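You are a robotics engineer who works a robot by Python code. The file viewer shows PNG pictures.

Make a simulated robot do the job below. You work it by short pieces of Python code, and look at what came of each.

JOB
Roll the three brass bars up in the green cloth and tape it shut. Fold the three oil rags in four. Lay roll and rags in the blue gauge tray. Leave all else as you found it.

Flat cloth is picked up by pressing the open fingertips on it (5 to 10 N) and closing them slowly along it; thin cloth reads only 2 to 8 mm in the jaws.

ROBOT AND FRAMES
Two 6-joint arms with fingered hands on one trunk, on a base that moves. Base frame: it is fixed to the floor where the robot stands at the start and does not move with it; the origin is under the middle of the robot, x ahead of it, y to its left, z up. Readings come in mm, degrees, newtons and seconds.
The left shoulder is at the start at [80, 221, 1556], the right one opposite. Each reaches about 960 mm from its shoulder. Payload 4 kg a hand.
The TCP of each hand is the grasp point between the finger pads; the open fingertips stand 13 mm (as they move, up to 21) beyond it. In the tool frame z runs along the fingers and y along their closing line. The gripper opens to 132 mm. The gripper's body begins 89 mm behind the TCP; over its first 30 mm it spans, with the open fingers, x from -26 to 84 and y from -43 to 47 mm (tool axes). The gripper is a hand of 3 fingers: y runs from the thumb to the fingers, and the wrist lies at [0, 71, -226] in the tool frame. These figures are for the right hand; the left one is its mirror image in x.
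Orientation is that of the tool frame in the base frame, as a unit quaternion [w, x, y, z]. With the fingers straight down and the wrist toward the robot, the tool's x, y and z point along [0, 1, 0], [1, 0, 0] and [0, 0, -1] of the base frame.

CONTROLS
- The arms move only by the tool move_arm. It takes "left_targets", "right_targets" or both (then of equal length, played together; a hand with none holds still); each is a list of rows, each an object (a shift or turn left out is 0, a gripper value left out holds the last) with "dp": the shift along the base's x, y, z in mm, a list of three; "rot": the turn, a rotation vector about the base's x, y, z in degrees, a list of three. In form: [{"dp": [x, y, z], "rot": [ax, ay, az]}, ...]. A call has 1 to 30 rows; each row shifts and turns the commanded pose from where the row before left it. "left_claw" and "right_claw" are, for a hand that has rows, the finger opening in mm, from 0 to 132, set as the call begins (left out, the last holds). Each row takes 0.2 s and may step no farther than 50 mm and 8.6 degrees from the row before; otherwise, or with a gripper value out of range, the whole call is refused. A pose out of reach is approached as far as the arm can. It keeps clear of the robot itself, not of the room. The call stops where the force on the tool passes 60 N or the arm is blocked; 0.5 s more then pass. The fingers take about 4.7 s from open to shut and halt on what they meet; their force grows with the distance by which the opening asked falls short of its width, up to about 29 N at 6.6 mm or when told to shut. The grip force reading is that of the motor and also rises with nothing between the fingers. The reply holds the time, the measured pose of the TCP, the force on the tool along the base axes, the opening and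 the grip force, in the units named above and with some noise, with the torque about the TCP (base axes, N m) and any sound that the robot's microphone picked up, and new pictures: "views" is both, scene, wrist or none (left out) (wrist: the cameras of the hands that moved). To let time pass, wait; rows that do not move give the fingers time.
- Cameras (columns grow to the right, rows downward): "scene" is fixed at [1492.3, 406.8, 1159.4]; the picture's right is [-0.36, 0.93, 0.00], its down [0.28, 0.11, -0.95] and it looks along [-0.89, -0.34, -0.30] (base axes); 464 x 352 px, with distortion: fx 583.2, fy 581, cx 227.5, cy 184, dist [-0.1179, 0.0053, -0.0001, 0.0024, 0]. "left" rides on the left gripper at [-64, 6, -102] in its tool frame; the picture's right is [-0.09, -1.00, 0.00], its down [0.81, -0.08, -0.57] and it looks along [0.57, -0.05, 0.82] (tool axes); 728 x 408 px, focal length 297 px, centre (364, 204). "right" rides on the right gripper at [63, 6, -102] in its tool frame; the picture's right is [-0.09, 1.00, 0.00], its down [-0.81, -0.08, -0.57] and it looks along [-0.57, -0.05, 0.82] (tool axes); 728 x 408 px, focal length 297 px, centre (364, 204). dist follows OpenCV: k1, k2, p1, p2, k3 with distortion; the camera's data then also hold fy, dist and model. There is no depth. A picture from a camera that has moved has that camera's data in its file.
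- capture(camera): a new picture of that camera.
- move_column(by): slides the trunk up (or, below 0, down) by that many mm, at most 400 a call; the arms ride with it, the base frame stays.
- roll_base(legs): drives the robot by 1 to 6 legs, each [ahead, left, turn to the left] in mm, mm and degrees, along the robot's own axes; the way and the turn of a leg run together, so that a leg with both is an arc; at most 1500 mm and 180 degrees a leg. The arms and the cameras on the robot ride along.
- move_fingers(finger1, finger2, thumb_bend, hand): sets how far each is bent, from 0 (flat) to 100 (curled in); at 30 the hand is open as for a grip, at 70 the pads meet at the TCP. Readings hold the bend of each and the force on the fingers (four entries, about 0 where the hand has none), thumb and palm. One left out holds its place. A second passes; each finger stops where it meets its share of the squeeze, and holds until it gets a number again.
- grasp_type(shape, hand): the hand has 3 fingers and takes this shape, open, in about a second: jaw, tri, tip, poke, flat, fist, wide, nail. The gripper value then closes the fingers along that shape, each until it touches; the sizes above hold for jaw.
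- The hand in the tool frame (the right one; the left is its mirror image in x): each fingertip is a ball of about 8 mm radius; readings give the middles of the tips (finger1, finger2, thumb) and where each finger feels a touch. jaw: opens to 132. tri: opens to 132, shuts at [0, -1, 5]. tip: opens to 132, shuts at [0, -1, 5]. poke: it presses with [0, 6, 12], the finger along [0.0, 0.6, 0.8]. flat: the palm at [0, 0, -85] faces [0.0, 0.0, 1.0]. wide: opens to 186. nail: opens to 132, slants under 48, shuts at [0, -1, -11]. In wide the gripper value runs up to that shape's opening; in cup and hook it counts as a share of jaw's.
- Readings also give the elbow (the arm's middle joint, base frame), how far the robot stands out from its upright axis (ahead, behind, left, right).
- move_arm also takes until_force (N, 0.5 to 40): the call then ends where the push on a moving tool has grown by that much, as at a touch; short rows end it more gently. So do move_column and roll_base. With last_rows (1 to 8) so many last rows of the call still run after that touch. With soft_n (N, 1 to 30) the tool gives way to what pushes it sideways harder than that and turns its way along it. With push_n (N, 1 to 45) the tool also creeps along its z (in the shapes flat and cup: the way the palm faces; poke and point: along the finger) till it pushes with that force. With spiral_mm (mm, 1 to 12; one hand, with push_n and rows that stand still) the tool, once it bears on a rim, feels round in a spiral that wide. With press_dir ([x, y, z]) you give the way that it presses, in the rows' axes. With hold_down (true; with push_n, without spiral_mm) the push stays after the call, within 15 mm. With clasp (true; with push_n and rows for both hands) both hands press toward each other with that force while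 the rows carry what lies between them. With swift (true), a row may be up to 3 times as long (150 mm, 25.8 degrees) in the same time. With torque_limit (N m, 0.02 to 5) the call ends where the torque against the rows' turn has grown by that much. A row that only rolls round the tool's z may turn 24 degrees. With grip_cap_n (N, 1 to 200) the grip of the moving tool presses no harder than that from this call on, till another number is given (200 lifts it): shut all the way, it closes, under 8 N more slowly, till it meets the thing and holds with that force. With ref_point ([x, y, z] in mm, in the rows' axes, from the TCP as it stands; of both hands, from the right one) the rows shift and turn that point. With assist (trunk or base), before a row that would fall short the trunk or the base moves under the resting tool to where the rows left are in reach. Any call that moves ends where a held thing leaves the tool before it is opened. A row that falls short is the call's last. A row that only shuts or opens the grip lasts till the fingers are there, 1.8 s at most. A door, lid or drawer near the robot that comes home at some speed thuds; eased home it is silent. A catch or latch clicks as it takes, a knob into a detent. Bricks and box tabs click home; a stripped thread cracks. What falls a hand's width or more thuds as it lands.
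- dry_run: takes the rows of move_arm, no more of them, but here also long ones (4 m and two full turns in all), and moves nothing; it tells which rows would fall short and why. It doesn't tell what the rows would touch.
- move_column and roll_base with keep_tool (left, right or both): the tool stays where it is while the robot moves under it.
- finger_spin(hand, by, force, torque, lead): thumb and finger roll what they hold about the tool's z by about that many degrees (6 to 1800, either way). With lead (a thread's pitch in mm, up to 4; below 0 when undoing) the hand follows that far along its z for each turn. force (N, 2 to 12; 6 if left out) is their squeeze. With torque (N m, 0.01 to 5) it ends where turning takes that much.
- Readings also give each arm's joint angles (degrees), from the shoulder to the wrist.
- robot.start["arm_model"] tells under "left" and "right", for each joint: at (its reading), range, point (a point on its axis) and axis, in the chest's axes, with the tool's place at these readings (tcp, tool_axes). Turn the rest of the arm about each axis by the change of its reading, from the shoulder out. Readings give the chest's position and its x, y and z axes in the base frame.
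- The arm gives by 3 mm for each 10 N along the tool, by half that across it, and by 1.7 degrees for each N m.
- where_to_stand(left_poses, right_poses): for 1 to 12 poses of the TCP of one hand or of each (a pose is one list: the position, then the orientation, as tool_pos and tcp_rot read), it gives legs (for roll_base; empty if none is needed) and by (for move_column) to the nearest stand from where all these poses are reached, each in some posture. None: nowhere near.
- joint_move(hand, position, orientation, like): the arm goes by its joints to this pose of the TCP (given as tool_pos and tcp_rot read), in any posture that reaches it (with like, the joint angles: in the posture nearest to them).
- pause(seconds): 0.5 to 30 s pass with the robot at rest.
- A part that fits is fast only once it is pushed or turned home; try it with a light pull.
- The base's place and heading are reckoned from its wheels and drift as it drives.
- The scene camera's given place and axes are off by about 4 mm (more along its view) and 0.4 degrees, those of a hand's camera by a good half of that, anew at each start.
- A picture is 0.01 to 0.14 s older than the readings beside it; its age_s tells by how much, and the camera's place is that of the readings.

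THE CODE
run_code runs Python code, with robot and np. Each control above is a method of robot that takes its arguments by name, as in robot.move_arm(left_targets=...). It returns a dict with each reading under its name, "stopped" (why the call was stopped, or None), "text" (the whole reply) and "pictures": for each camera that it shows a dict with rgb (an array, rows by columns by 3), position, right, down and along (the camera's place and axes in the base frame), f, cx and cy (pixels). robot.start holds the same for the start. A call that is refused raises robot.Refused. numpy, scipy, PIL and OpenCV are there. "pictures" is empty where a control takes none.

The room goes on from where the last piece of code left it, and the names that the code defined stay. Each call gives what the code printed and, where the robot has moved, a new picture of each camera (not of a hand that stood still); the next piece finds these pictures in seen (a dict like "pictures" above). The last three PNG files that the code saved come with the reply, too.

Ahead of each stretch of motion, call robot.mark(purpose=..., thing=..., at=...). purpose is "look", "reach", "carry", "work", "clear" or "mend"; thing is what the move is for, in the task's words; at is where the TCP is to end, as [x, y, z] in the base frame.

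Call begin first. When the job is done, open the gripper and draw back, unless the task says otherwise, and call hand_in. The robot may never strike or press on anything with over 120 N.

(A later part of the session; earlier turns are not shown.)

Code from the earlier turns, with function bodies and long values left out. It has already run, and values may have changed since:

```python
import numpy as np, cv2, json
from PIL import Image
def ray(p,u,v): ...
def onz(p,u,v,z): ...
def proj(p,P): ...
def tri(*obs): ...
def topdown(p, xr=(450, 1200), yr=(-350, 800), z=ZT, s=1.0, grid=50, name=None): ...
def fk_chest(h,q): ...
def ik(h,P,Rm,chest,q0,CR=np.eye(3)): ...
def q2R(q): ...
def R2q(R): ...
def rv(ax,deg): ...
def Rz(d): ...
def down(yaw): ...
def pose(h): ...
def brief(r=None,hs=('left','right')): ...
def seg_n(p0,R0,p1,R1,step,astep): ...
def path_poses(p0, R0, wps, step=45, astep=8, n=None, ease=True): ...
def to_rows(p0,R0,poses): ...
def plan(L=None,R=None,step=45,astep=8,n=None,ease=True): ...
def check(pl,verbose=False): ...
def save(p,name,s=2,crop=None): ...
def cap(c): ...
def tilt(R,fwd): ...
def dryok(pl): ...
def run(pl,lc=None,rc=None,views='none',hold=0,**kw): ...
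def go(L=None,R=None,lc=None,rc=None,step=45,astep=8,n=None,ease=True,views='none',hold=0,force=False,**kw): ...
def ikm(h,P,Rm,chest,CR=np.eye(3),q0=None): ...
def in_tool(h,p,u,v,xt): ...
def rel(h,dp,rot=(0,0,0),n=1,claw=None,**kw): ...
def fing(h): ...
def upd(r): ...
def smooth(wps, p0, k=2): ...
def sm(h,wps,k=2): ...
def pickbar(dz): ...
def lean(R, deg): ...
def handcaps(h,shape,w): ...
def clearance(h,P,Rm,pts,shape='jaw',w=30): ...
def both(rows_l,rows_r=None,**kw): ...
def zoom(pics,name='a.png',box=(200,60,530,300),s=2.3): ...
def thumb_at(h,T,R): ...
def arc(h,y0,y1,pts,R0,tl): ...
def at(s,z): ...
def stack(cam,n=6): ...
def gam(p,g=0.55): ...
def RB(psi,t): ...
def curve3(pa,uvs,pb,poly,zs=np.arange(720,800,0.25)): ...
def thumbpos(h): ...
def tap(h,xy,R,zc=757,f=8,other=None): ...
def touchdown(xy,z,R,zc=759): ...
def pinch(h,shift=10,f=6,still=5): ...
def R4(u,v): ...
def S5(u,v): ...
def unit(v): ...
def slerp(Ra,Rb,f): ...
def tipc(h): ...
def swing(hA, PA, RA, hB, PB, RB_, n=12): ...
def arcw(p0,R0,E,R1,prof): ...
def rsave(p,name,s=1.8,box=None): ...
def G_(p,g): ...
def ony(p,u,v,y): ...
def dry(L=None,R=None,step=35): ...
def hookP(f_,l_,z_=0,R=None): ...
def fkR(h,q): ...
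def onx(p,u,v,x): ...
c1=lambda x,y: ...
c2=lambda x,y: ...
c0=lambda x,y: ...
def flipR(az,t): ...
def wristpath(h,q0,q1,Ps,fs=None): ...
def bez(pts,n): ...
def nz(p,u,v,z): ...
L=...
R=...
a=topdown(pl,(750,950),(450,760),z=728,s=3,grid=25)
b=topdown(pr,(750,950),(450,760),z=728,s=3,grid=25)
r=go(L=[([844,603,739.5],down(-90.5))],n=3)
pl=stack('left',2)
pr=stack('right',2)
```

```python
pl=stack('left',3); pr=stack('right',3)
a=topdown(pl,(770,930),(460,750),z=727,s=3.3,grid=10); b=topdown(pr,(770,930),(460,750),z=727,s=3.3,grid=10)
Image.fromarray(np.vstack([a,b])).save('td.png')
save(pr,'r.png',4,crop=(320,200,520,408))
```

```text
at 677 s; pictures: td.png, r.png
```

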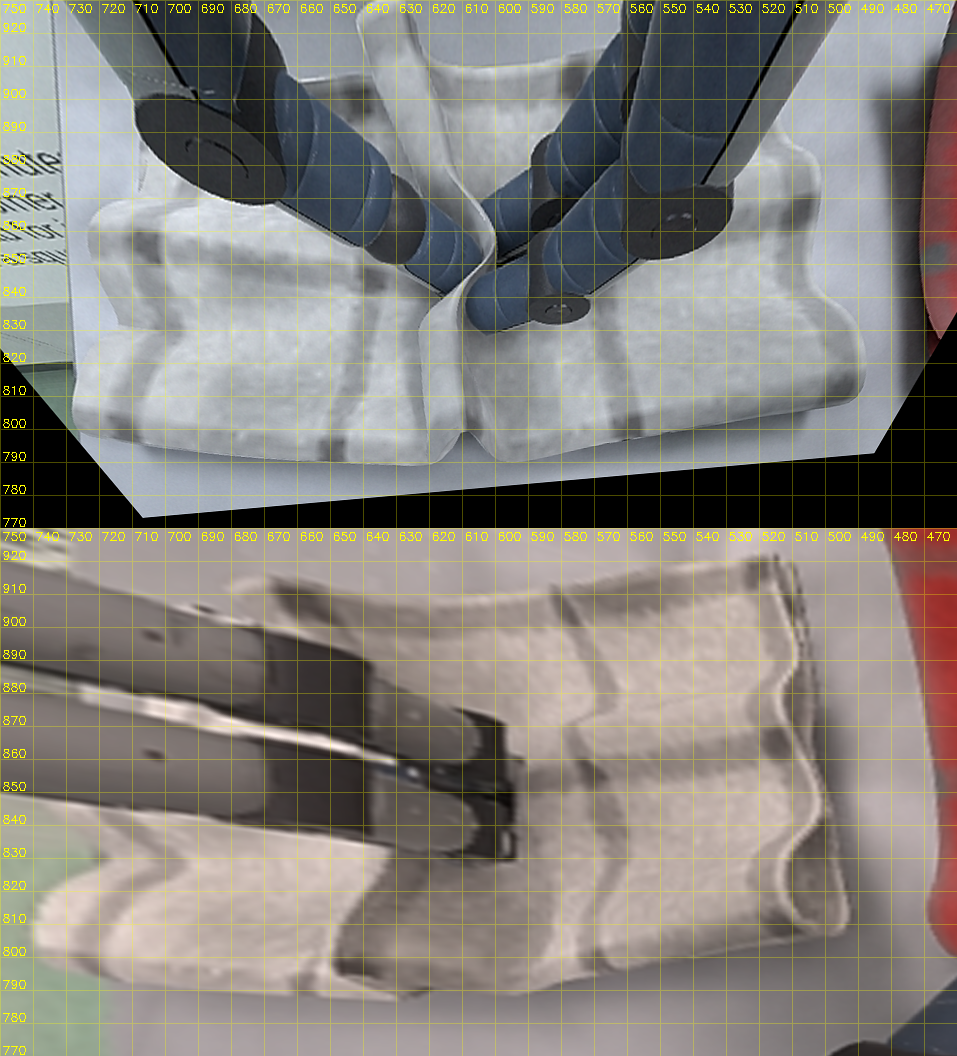

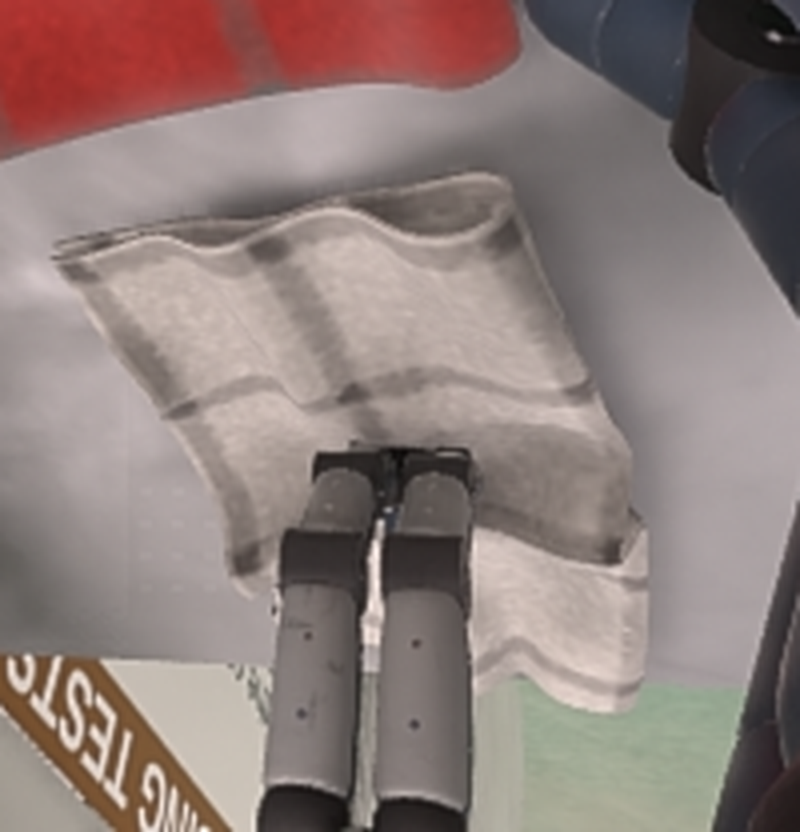

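```python
robot.mark(purpose='work',thing='white oil rag',at=[950,592,870])
L=[([846,603,778],down(-94)),([852,602,820],tilt(down(-103),5)),([872,600,856],tilt(down(-122),8)),([910,596,872],tilt(down(-152),11)),([950,592,870],tilt(down(-178),13))]
r=go(L=L,step=22,astep=7,hold=2); brief(r,['left'])
pl=stack('left',2); pr=stack('right',3)
rsave(pr,'r.png',3,(180,150,520,408))
```

```text
>> ['left_mean force: [0.21, 0.97, -0.45]', 'right_mean force: [0.18, -0.25, 0.38]']
t 681.2 stopped: None base [183.7, 600.1, -0.2] chest [185.4, 600.4, 1204.2]
  left [949.5 593.3 866.5] z [0.23, 0.0, -0.97] y [-0.97, -0.04, -0.23] F [0.1, 1.2, -0.6] w 0.0 g 29.0 q [-22, 43, 0, 72, -21, -66, -156]
at 682 s; pictures: scene, left, r.png
```

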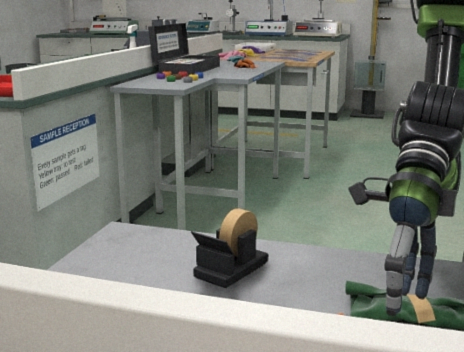

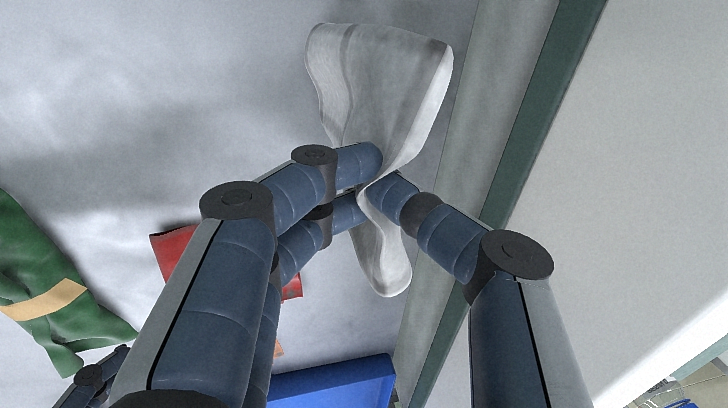

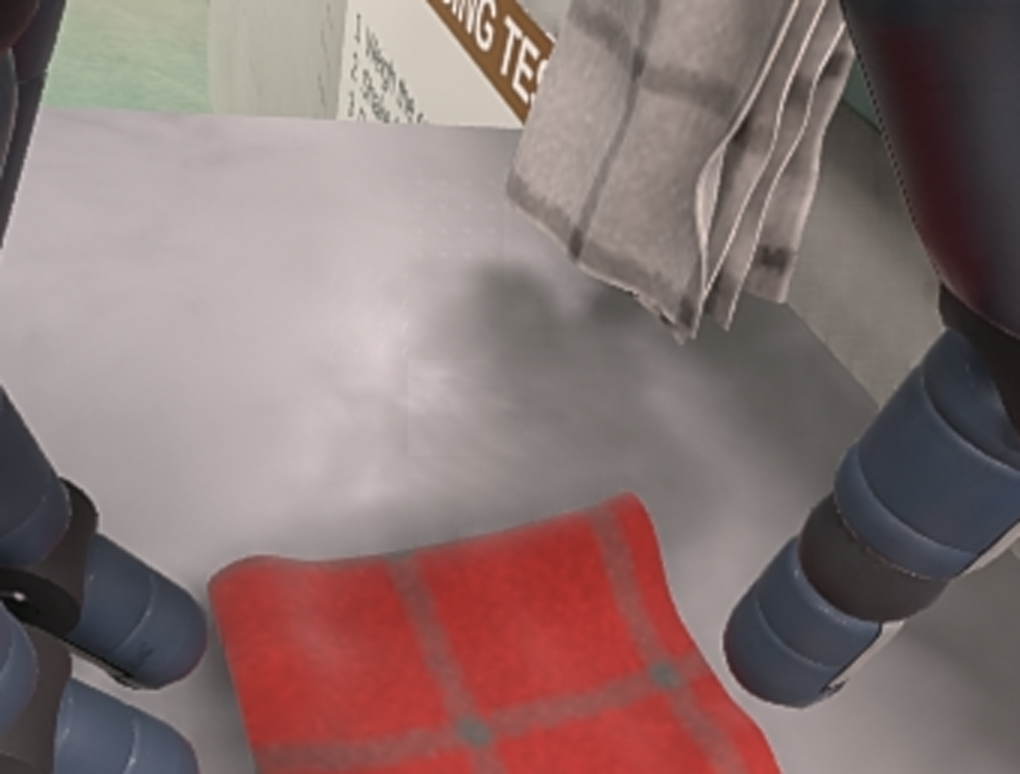

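```python
robot.mark(purpose='work',thing='white oil rag',at=[816,588,745])
L=[([942,592,848],tilt(down(-178),14)),([916,591,826],tilt(down(-178),18)),([881,590,800],tilt(down(-178),22)),([846,589,771],tilt(down(-178),25)),([816,588,745],tilt(down(-178),26))]
r=go(L=L,step=14,astep=5,hold=1); brief(r,['left'])
pl=stack('left',2); pr=stack('right',3)
rsave(pr,'r.png',4,(280,200,520,408))
```

```text
t 685.2 stopped: None base [183.7, 600.1, -0.2] chest [184.4, 600.5, 1204.2]
  left [815.4 588.  745.4] z [0.44, 0.0, -0.9] y [-0.9, -0.04, -0.44] F [0.2, 1.5, -0.4] w 0.0 g 28.3 q [-31, 13, 0, 96, -38, -53, -139]
at 685 s; pictures: scene, left, r.png
```

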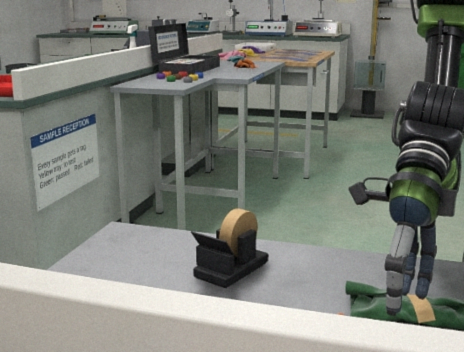

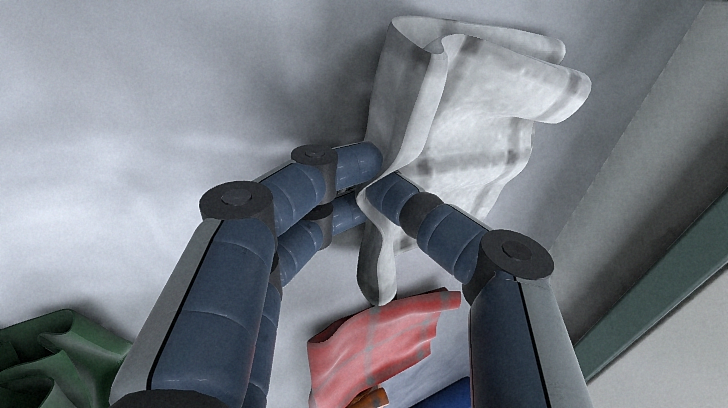

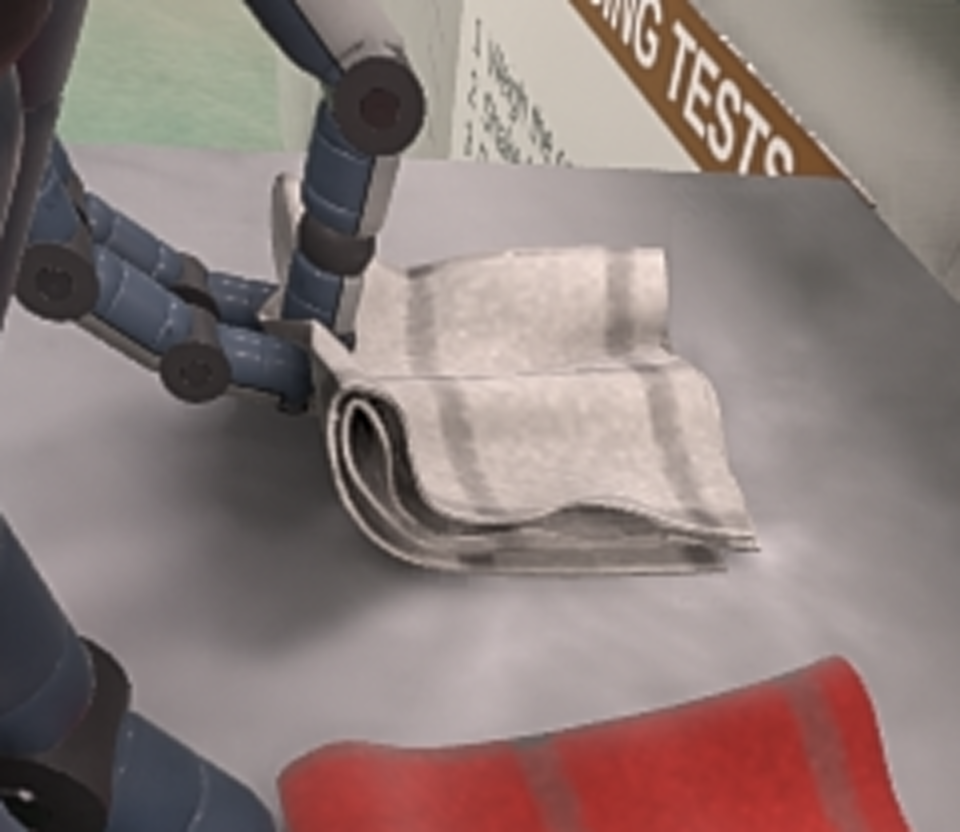

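```python
robot.mark(purpose='clear',thing='white oil rag',at=[790,586,790])
r=rel('left',[0,0,0],n=4,claw=36)
L=[([804,588,750],tilt(down(-178),18)),([786,587,756],tilt(down(-178),14)),([776,586,772],tilt(down(-178),12)),([772,584,795],tilt(down(-178),12))]
r=go(L=L,step=12,astep=5,hold=1); brief(r,['left'])
pl=stack('left',3); pr=stack('right',3)
rsave(pr,'r.png',4,(280,200,520,408)); save(pl,'l.png',2)
```

```text
>> ['left_mean force: [0.32, 1.41, -0.53]', 'right_mean force: [0.18, -0.25, 0.45]']
t 688.9 stopped: None base [183.7, 600.1, -0.2] chest [184.5, 600.4, 1204.2]
  left [771.4 584.2 794.8] z [0.21, -0.0, -0.98] y [-0.98, -0.03, -0.21] F [0.2, 1.3, -0.9] w 36.7 g 0.2 q [-32, 17, 0, 104, -26, -76, -151]
at 689 s; pictures: scene, left, r.png, l.png
```

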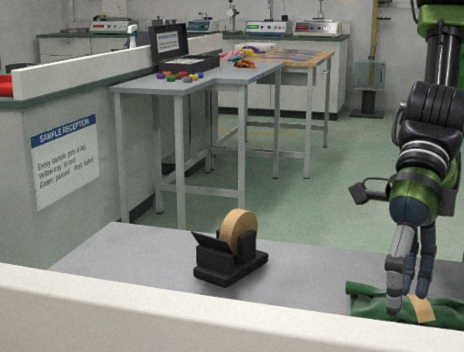

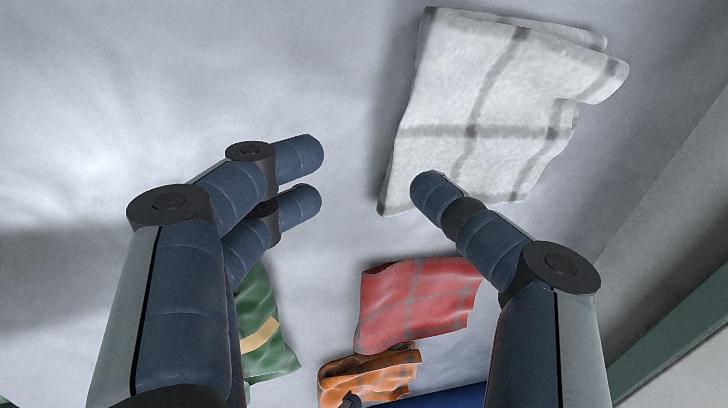

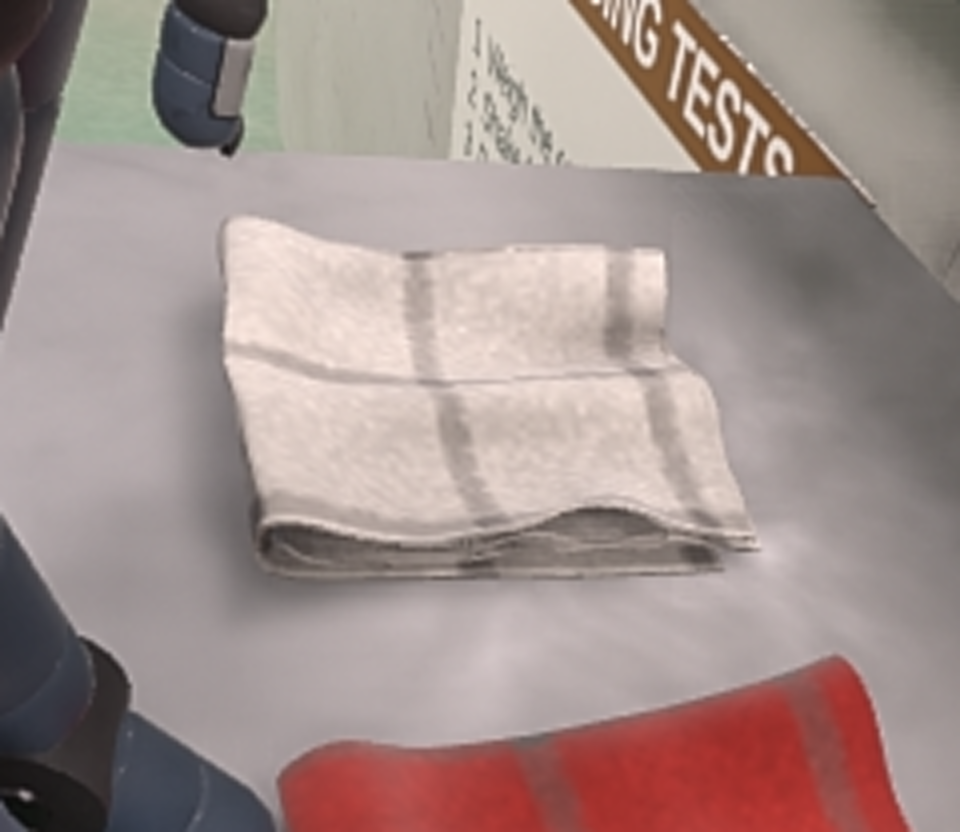

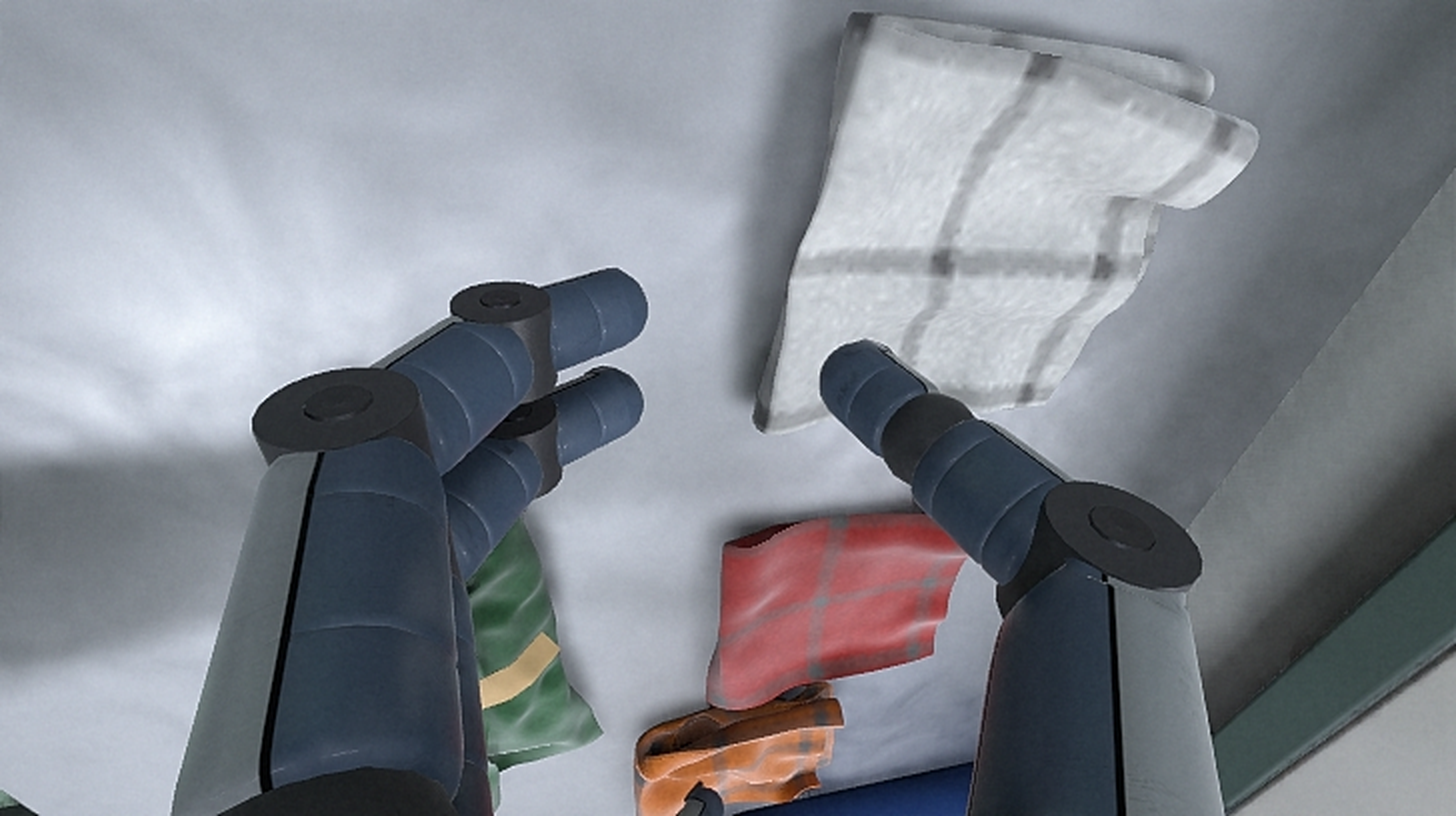

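```python
for h in ('left','right'):
    print(h,[ (j['range']) for j in robot.start['arm_model'][h]['joints']] if 'joints' in robot.start['arm_model'][h] else robot.start['arm_model'][h])
ps=stack('scene',6); save(ps,'s.png',2.5)
a=topdown(pr,(600,1000),(150,620),z=735,s=2,grid=50); b=topdown(pl,(600,1000),(150,620),z=735,s=2,grid=50)
Image.fromarray(np.hstack([a,b])).save('td.png')
```

```text
left {'at': [5.55, 35.6, 0.0, 38.02, -3.87, -113.33, -5.82], 'range': [[-107.0, 107.0], [-66.0, 124.0], [0.0, 0.0], [2.0, 147.0], [-164.0, 164.0], [-112.0, 112.0], [-172.0, 172.0]], 'point': [[74.4, 220.7, 104.0], [74.7, 220.7, 0.4], [140.2, 227.0, -90.8], [323.7, 244.8, -281.6], [417.7, 253.9, -348.5], [640.0, 275.5, -413.4], [595.3, 275.5, -467.2]], 'axis': [[-0.0034, -0.0001, 1.0], [0.0967, -0.9953, 0.0002], [0.0, 0.0, 0.0], [0.0967, -0.9953, 0.0002], [-0.9559, -0.0928, 0.2788], [0.0777, -0.9949, -0.0646], [0.6388, 0.0, 0.7694]], 'slides': [False, False, False, False, False, False, False], 'tcp': [570.5, 275.5, -639.3], 'tool_axes': [[0.0003, 1.0, -0.0002], [1.0, -0.0003, 0.0052], [0.0052, -0.0002, -1.0]]}
right {'at': [2.22, 33.26, 0.0, 42.22, -1.61, -115.24, -2.3], 'range': [[-107.0, 107.0], [-66.0, 124.0], [0.0, 0.0], [2.0, 147.0], [-164.0, 164.0], [-112.0, 112.0], [-172.0, 172.0]], 'point': [[74.4, -221.0, 104.0], [74.7, -221.0, 0.4], [136.7, -223.4, -93.5], [312.9, -230.2, -291.6], [409.5, -233.9, -355.4], [634.7, -242.6, -413.0], [590.1, -242.6, -466.9]], 'axis': [[0.0034, 0.0001, -1.0], [-0.0387, -0.9992, -0.0002], [0.0, 0.0, 0.0], [-0.0387, -0.9992, -0.0002], [0.9682, -0.0375, -0.2474], [-0.0318, -0.9991, 0.0269], [-0.6374, -0.0005, -0.7706]], 'slides': [False, False, False, False, False, False, False], 'tcp': [565.6, -242.8, -639.1], 'tool_axes': [[0.0008, 1.0, -0.0013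], [1.0, -0.0008, 0.007], [0.007, -0.0013, -1.0]]}
at 689 s; pictures: s.png, td.png
```

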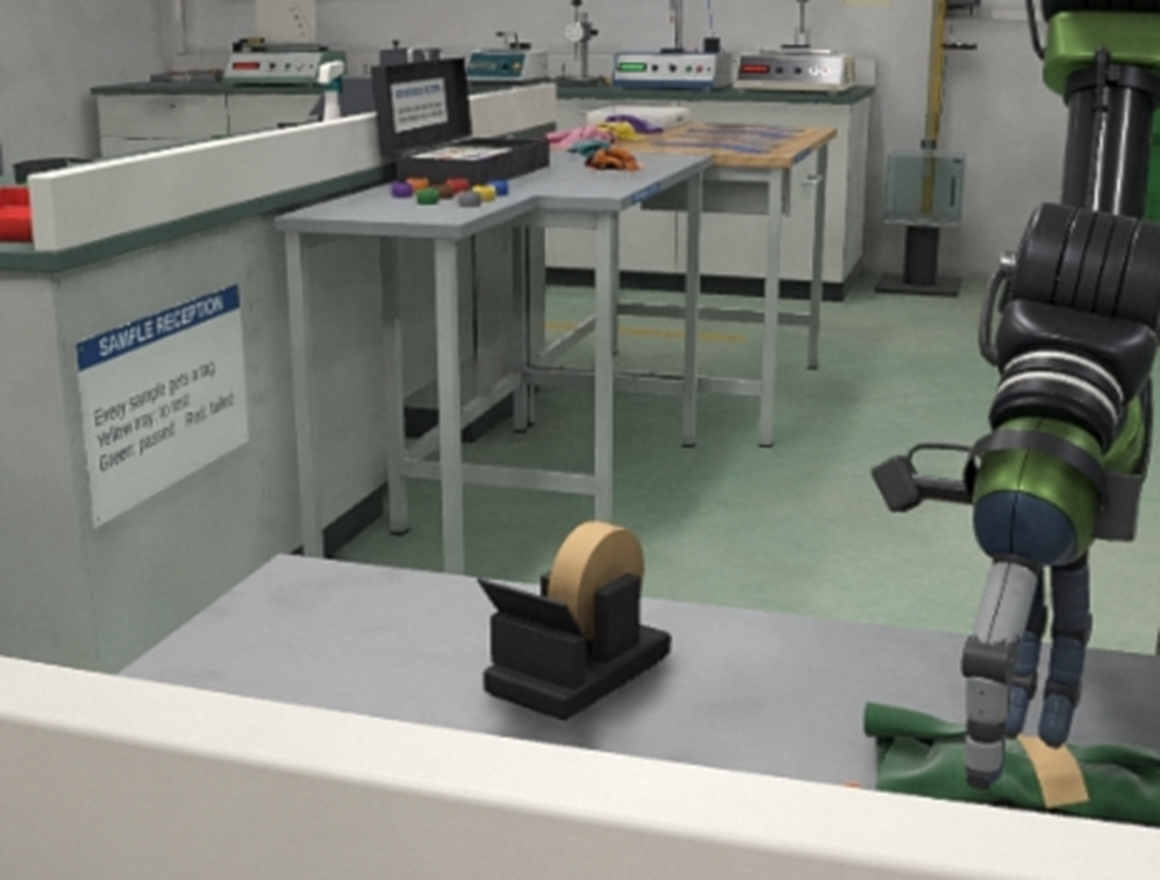

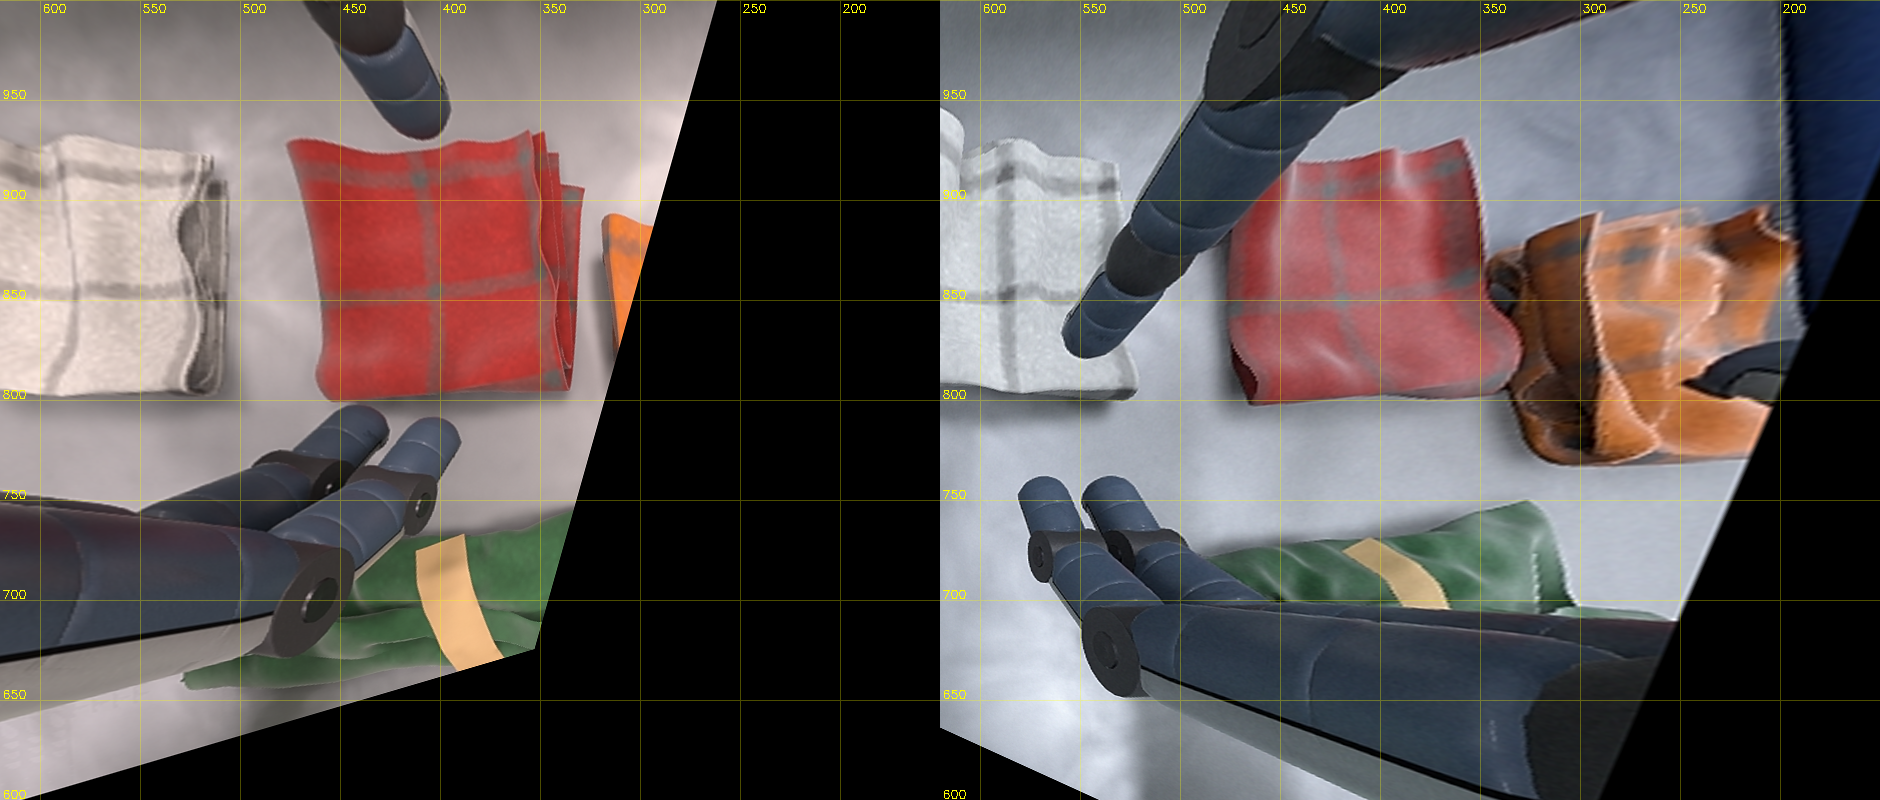

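```python
for bx in (185,140):
  for zc in (1204,1260,1314,1360):
    ch=np.array([bx,412,zc]); out=[]
    for (x,z,t) in [(690,735,0),(690,770,0),(720,800,0),(720,800,8),(890,810,0),(890,738,0),(905,738,8)]:
        q,e=ikm('right',[x,312,z],tilt(down(182),t),ch); q2,e2=ikm('left',[x,515,z],tilt(down(-178),t),ch)
        out.append(f"({x},{z},{t}) e{e:.0f}/{e2:.0f} q4 {q[3]:.0f} q6 {q[5]:.0f} q7 {q[6]:.0f}/{q2[6]:.0f}")
    print(bx,zc); print('   '+'\n   '.join(out))
```

```text
185 1204
   (690,735,0) e0/0 q4 115 q6 -80 q7 -165/-162
   (690,770,0) e0/0 q4 119 q6 -85 q7 -167/-163
   (720,800,0) e0/0 q4 116 q6 -89 q7 -168/-165
   (720,800,8) e0/0 q4 120 q6 -81 q7 -167/-163
   (890,810,0) e0/0 q4 81 q6 -76 q7 -171/-167
   (890,738,0) e0/0 q4 73 q6 -66 q7 -169/-165
   (905,738,8) e0/0 q4 76 q6 -58 q7 -168/-164
185 1260
   (690,735,0) e0/0 q4 108 q6 -70 q7 -164/-159
   (690,770,0) e0/0 q4 113 q6 -76 q7 -165/-161
   (720,800,0) e0/0 q4 111 q6 -80 q7 -167/-163
   (720,800,8) e0/0 q4 115 q6 -71 q7 -165/-161
   (890,810,0) e0/0 q4 75 q6 -69 q7 -170/-166
   (890,738,0) e0/0 q4 65 q6 -58 q7 -168/-163
   (905,738,8) e0/0 q4 68 q6 -50 q7 -167/-161
185 1314
   (690,735,0) e0/0 q4 100 q6 -62 q7 -162/-157
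   (690,770,0) e0/0 q4 106 q6 -67 q7 -163/-159
   (720,800,0) e0/0 q4 105 q6 -71 q7 -165/-161
   (720,800,8) e0/0 q4 108 q6 -63 q7 -163/-158
   (890,810,0) e0/0 q4 68 q6 -60 q7 -169/-164
   (890,738,0) e0/0 q4 55 q6 -48 q7 -167/-161
   (905,738,8) e0/0 q4 58 q6 -40 q7 -164/-158
185 1360
   (690,735,0) e0/0 q4 93 q6 -54 q7 -160/-155
   (690,770,0) e0/0 q4 99 q6 -60 q7 -161/-157
   (720,800,0) e0/0 q4 98 q6 -64 q7 -164/-159
   (720,800,8) e0/0 q4 102 q6 -55 q7 -160/-155
   (890,810,0) e0/0 q4 61 q6 -53 q7 -167/-162
   (890,738,0) e0/0 q4 42 q6 -38 q7 -164/-158
   (905,738,8) e0/0 q4 46 q6 -31 q7 -160/-153
140 1204
   (690,735,0) e0/0 q4 107 q6 -78 q7 -167/-163
   (690,770,0) e0/0 q4 111 q6 -83 q7 -168/-164
   (720,800,0) e0/0 q4 108 q6 -86 q7 -169/-166
   (720,800,8) e0/0 q4 113 q6 -78 q7 -168/-164
   (890,810,0) e0/0 q4 67 q6 -71 q7 -171/-167
   (890,738,0) e0/0 q4 59 q6 -60 q7 -170/-165
   (905,738,8) e0/0 q4 63 q6 -53 q7 -168/-163
140 1260
   (690,735,0) e0/0 q4 101 q6 -69 q7 -165/-161
   (690,770,0) e0/0 q4 105 q6 -74 q7 -166/-162
   (720,800,0) e0/0 q4 103 q6 -78 q7 -168/-164
   (720,800,8) e0/0 q4 107 q6 -70 q7 -166/-162
   (890,810,0) e0/0 q4 61 q6 -63 q7 -170/-165
   (890,738,0) e0/0 q4 49 q6 -51 q7 -168/-163
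   (905,738,8) e0/0 q4 53 q6 -44 q7 -166/-160
140 1314
   (690,735,0) e0/0 q4 93 q6 -60 q7 -164/-159
   (690,770,0) e0/0 q4 98 q6 -66 q7 -165/-160
   (720,800,0) e0/0 q4 96 q6 -69 q7 -166/-162
   (720,800,8) e0/0 q4 101 q6 -61 q7 -164/-160
   (890,810,0) e0/0 q4 53 q6 -54 q7 -169/-164
   (890,738,0) e0/0 q4 33 q6 -38 q7 -166/-159
   (905,738,8) e0/0 q4 39 q6 -32 q7 -162/-155
140 1360
   (690,735,0) e0/0 q4 85 q6 -53 q7 -162/-157
   (690,770,0) e0/0 q4 91 q6 -58 q7 -163/-158
   (720,800,0) e0/0 q4 90 q6 -62 q7 -165/-161
   (720,800,8) e0/0 q4 94 q6 -54 q7 -162/-157
   (890,810,0) e0/0 q4 42 q6 -45 q7 -167/-161
   (890,738,0) e11/11 q4 12 q6 -23 q7 -160/-151
   (905,738,8) e5/6 q4 12 q6 -16 q7 -148/-137
at 689 s; pictures: none, as the robot has not moved
```

```python
robot.mark(purpose='reach',thing='green cloth roll',at=[688,515,775])
r=upd(robot.roll_base(legs=[[0,-186,0]],keep_tool='both')); brief(r)
print([l for l in r['text'].split('\n') if not any(l.startswith(k) for k in robot.start.keys())])
```

```text
t 693.2 stopped: None base [180.8, 419.6, 0.1] chest [184.1, 420.6, 1204.2]
  left [771.1 589.1 795. ] z [0.21, -0.0, -0.98] y [-0.98, -0.03, -0.21] F [0.2, 0.8, -0.7] w 36.7 g 0.0 q [-8, 8, 0, 116, -8, -73, -172]
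  right [824.2 376.5 816.9] z [0.22, -0.0, -0.98] y [-0.96, 0.19, -0.21] F [0.2, -0.7, 0.4] w 74.2 g 0.0 q [-23, 22, 0, 101, -26, -76, -150]
[]
at 693 s; pictures: scene, right, left
```

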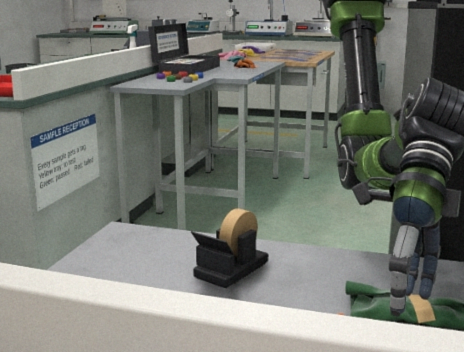

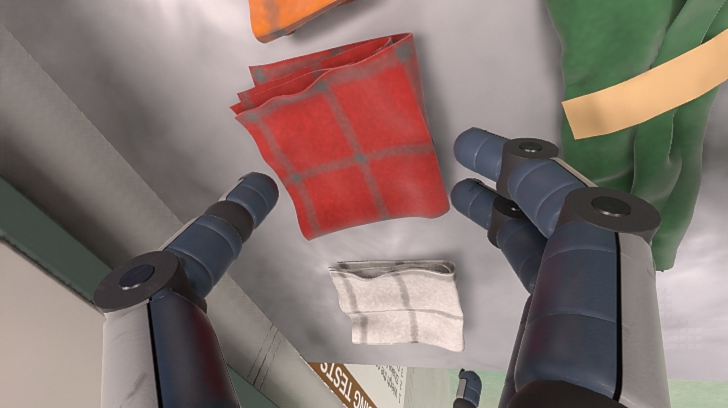

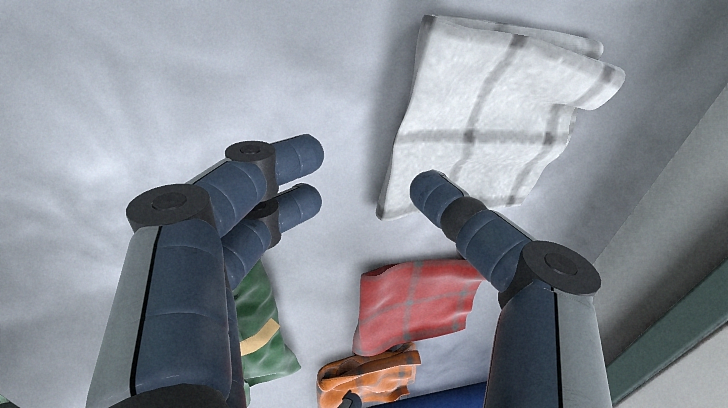

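```python
robot.mark(purpose='reach',thing='green cloth roll',at=[690,515,772])
L=[([725,555,792],tilt(down(-177),6)),([692,516,776],down(-177))]
R=[([760,340,803],tilt(down(175),6)),([703,313,776],down(181))]
r=go(L=L,R=R,lc=80,rc=92,step=30,hold=2); brief(r)
pl=stack('left',4); pr=stack('right',4); ps=stack('scene',5)
a=topdown(pl,(620,790),(250,570),z=735,s=3.3,grid=20); b=topdown(pr,(620,790),(250,570),z=735,s=3.3,grid=20)
Image.fromarray(np.vstack([a,b])).save('td.png')
save(pl,'l.png',2); save(pr,'r.png',2)
```

```text
>> ['left_mean force: [0.31, 0.83, -0.02]', 'right_mean force: [0.43, 0.04, 0.64]']
t 695.8 stopped: None base [180.8, 419.7, 0.1] chest [183.7, 419.9, 1204.2]
  left [692.3 514.2 776.4] z [-0.0, 0.0, -1.0] y [-1.0, -0.05, -0.0] F [0.5, 0.8, 0.0] w 79.6 g 0.0 q [-20, 7, 0, 119, -15, -88, -162]
  right [702.8 312.4 776.4] z [-0.0, 0.0, -1.0] y [-1.0, -0.02, -0.0] F [0.6, 0.0, 0.7] w 92.5 g 0.0 q [-17, 7, 0, 118, -10, -86, -167]
at 696 s; pictures: scene, right, left, td.png, l.png, r.png
```

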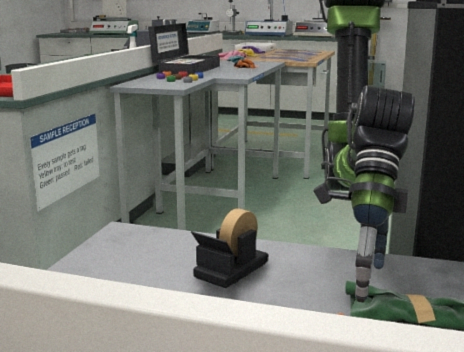

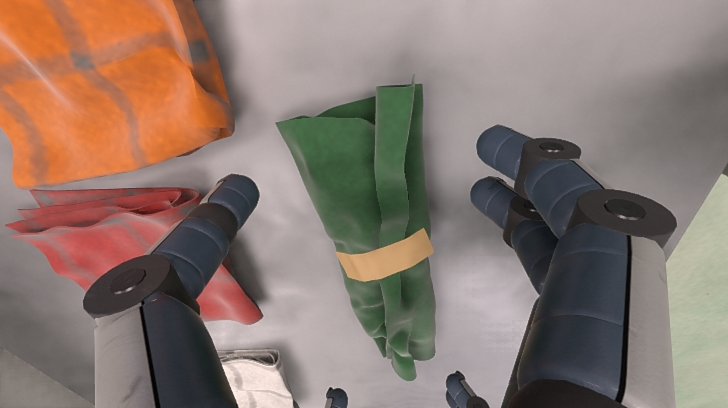

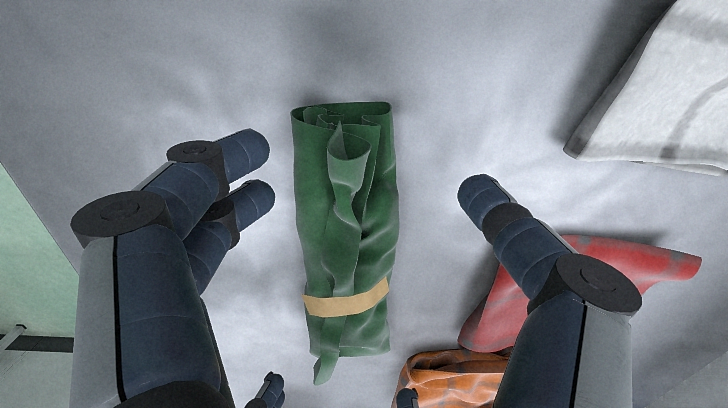

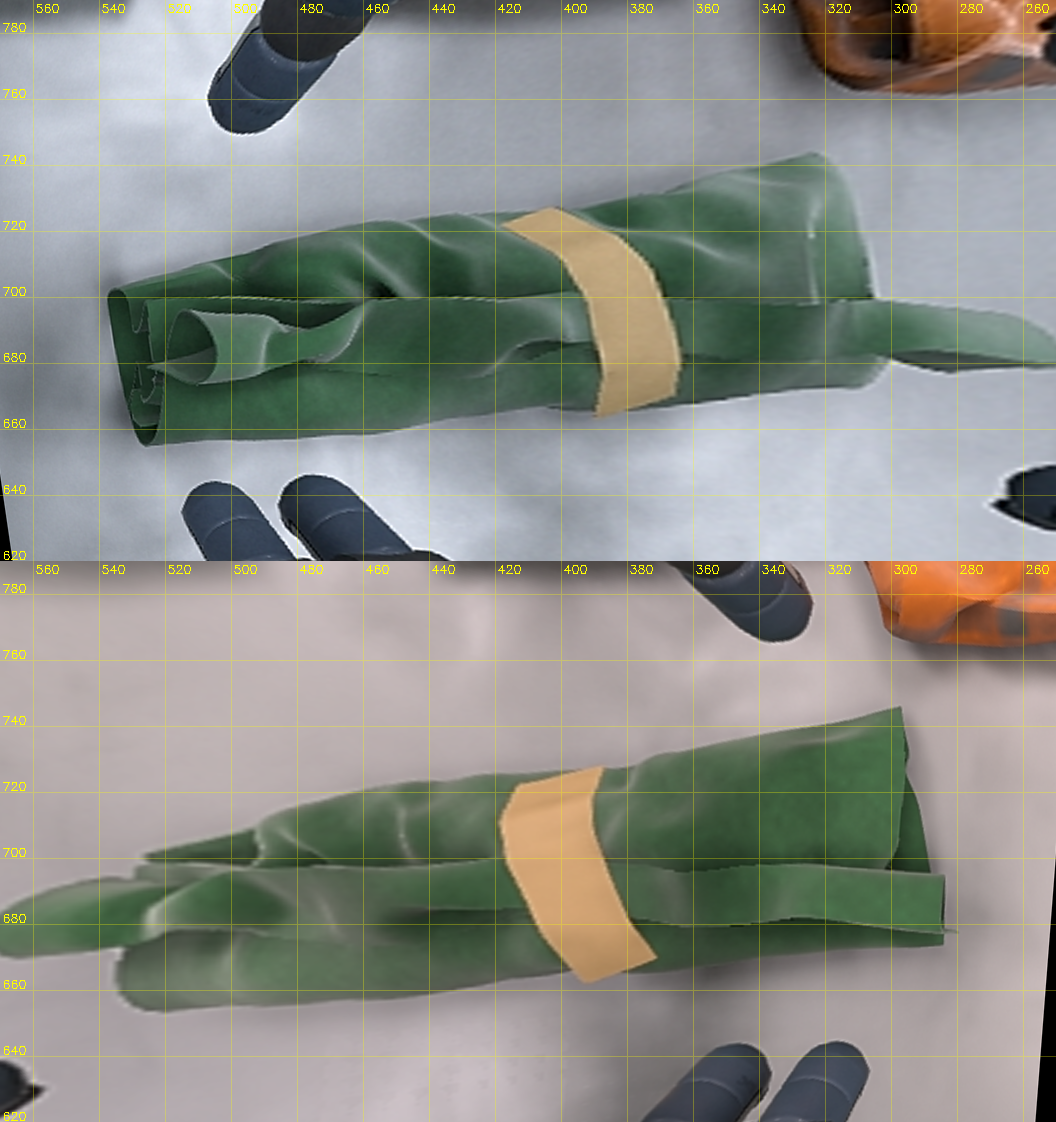

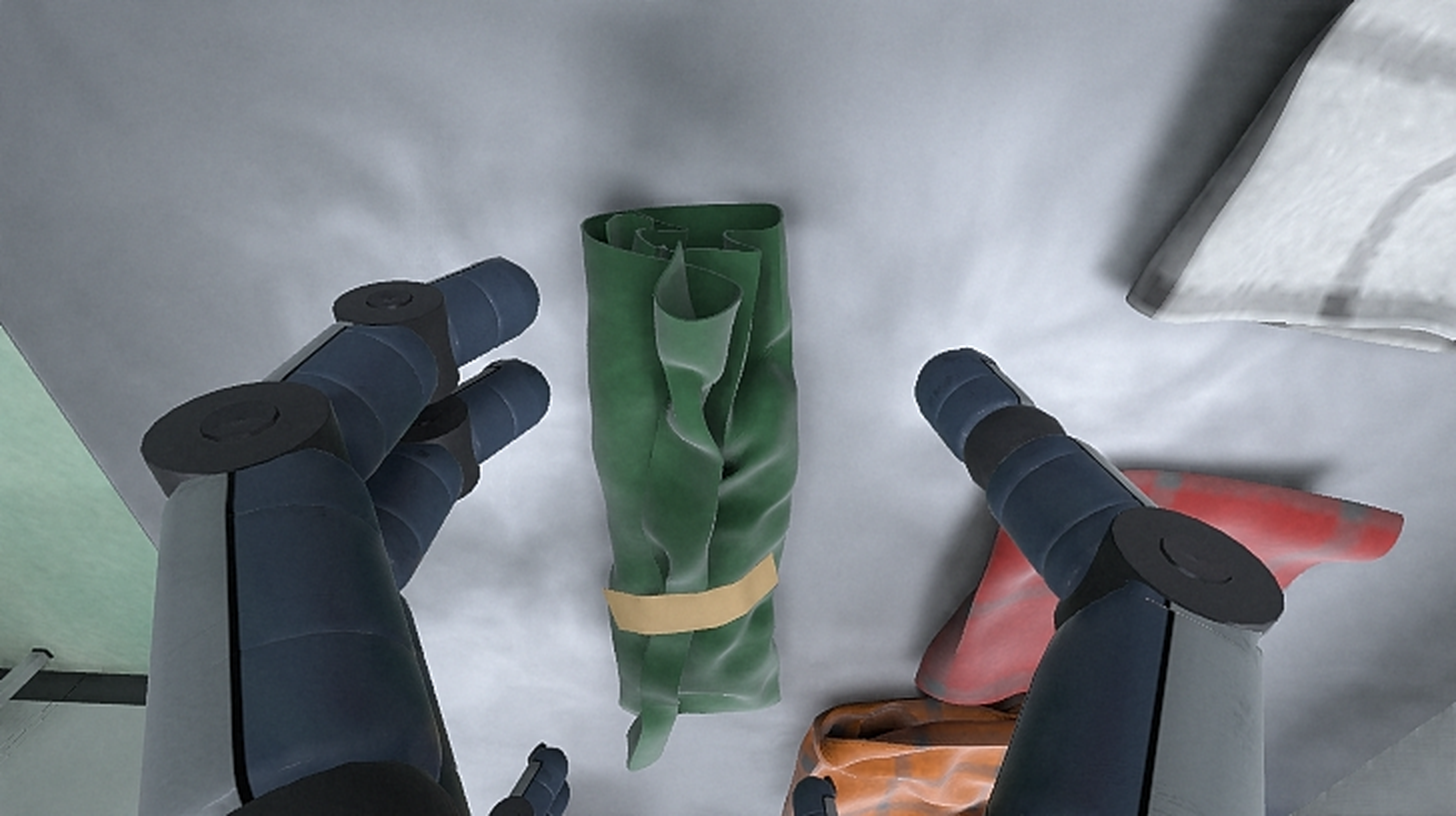

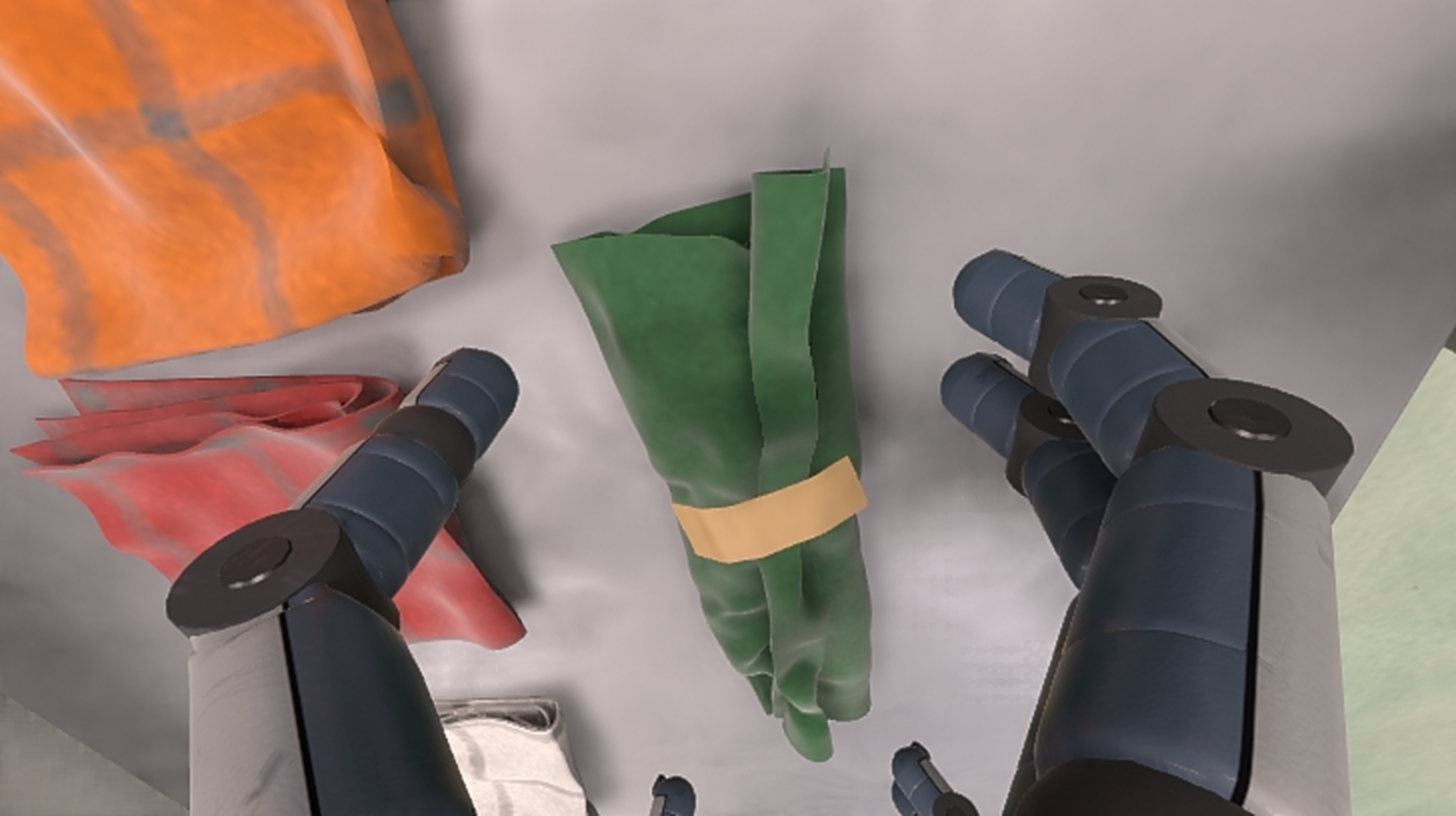

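```python
L=[([684,514,760],down(-174)),([682,514,740],down(-174))]
R=[([705,315,760],down(182)),([705,315,740],down(182))]
r=go(L=L,R=R,lc=64,rc=78,n=5,hold=1); brief(r)
pl=stack('left',3); pr=stack('right',3)
save(pl,'l.png',2); save(pr,'r.png',2)
```

```text
t 697.3 stopped: None base [180.9, 419.7, 0.1] chest [183.5, 420.0, 1204.2]
  left [682.3 515.  739.6] z [0.0, -0.01, -1.0] y [-0.99, -0.1, 0.0] F [0.1, 0.5, -0.1] w 63.2 g 0.1 q [-21, 3, 0, 116, -17, -83, -157]
  right [705.  313.9 739.5] z [-0.0, 0.0, -1.0] y [-1.0, -0.04, 0.0] F [0.7, -0.4, 1.2] w 78.5 g 0.1 q [-17, 5, 0, 114, -9, -80, -167]
at 697 s; pictures: scene, right, left, l.png, r.png
```

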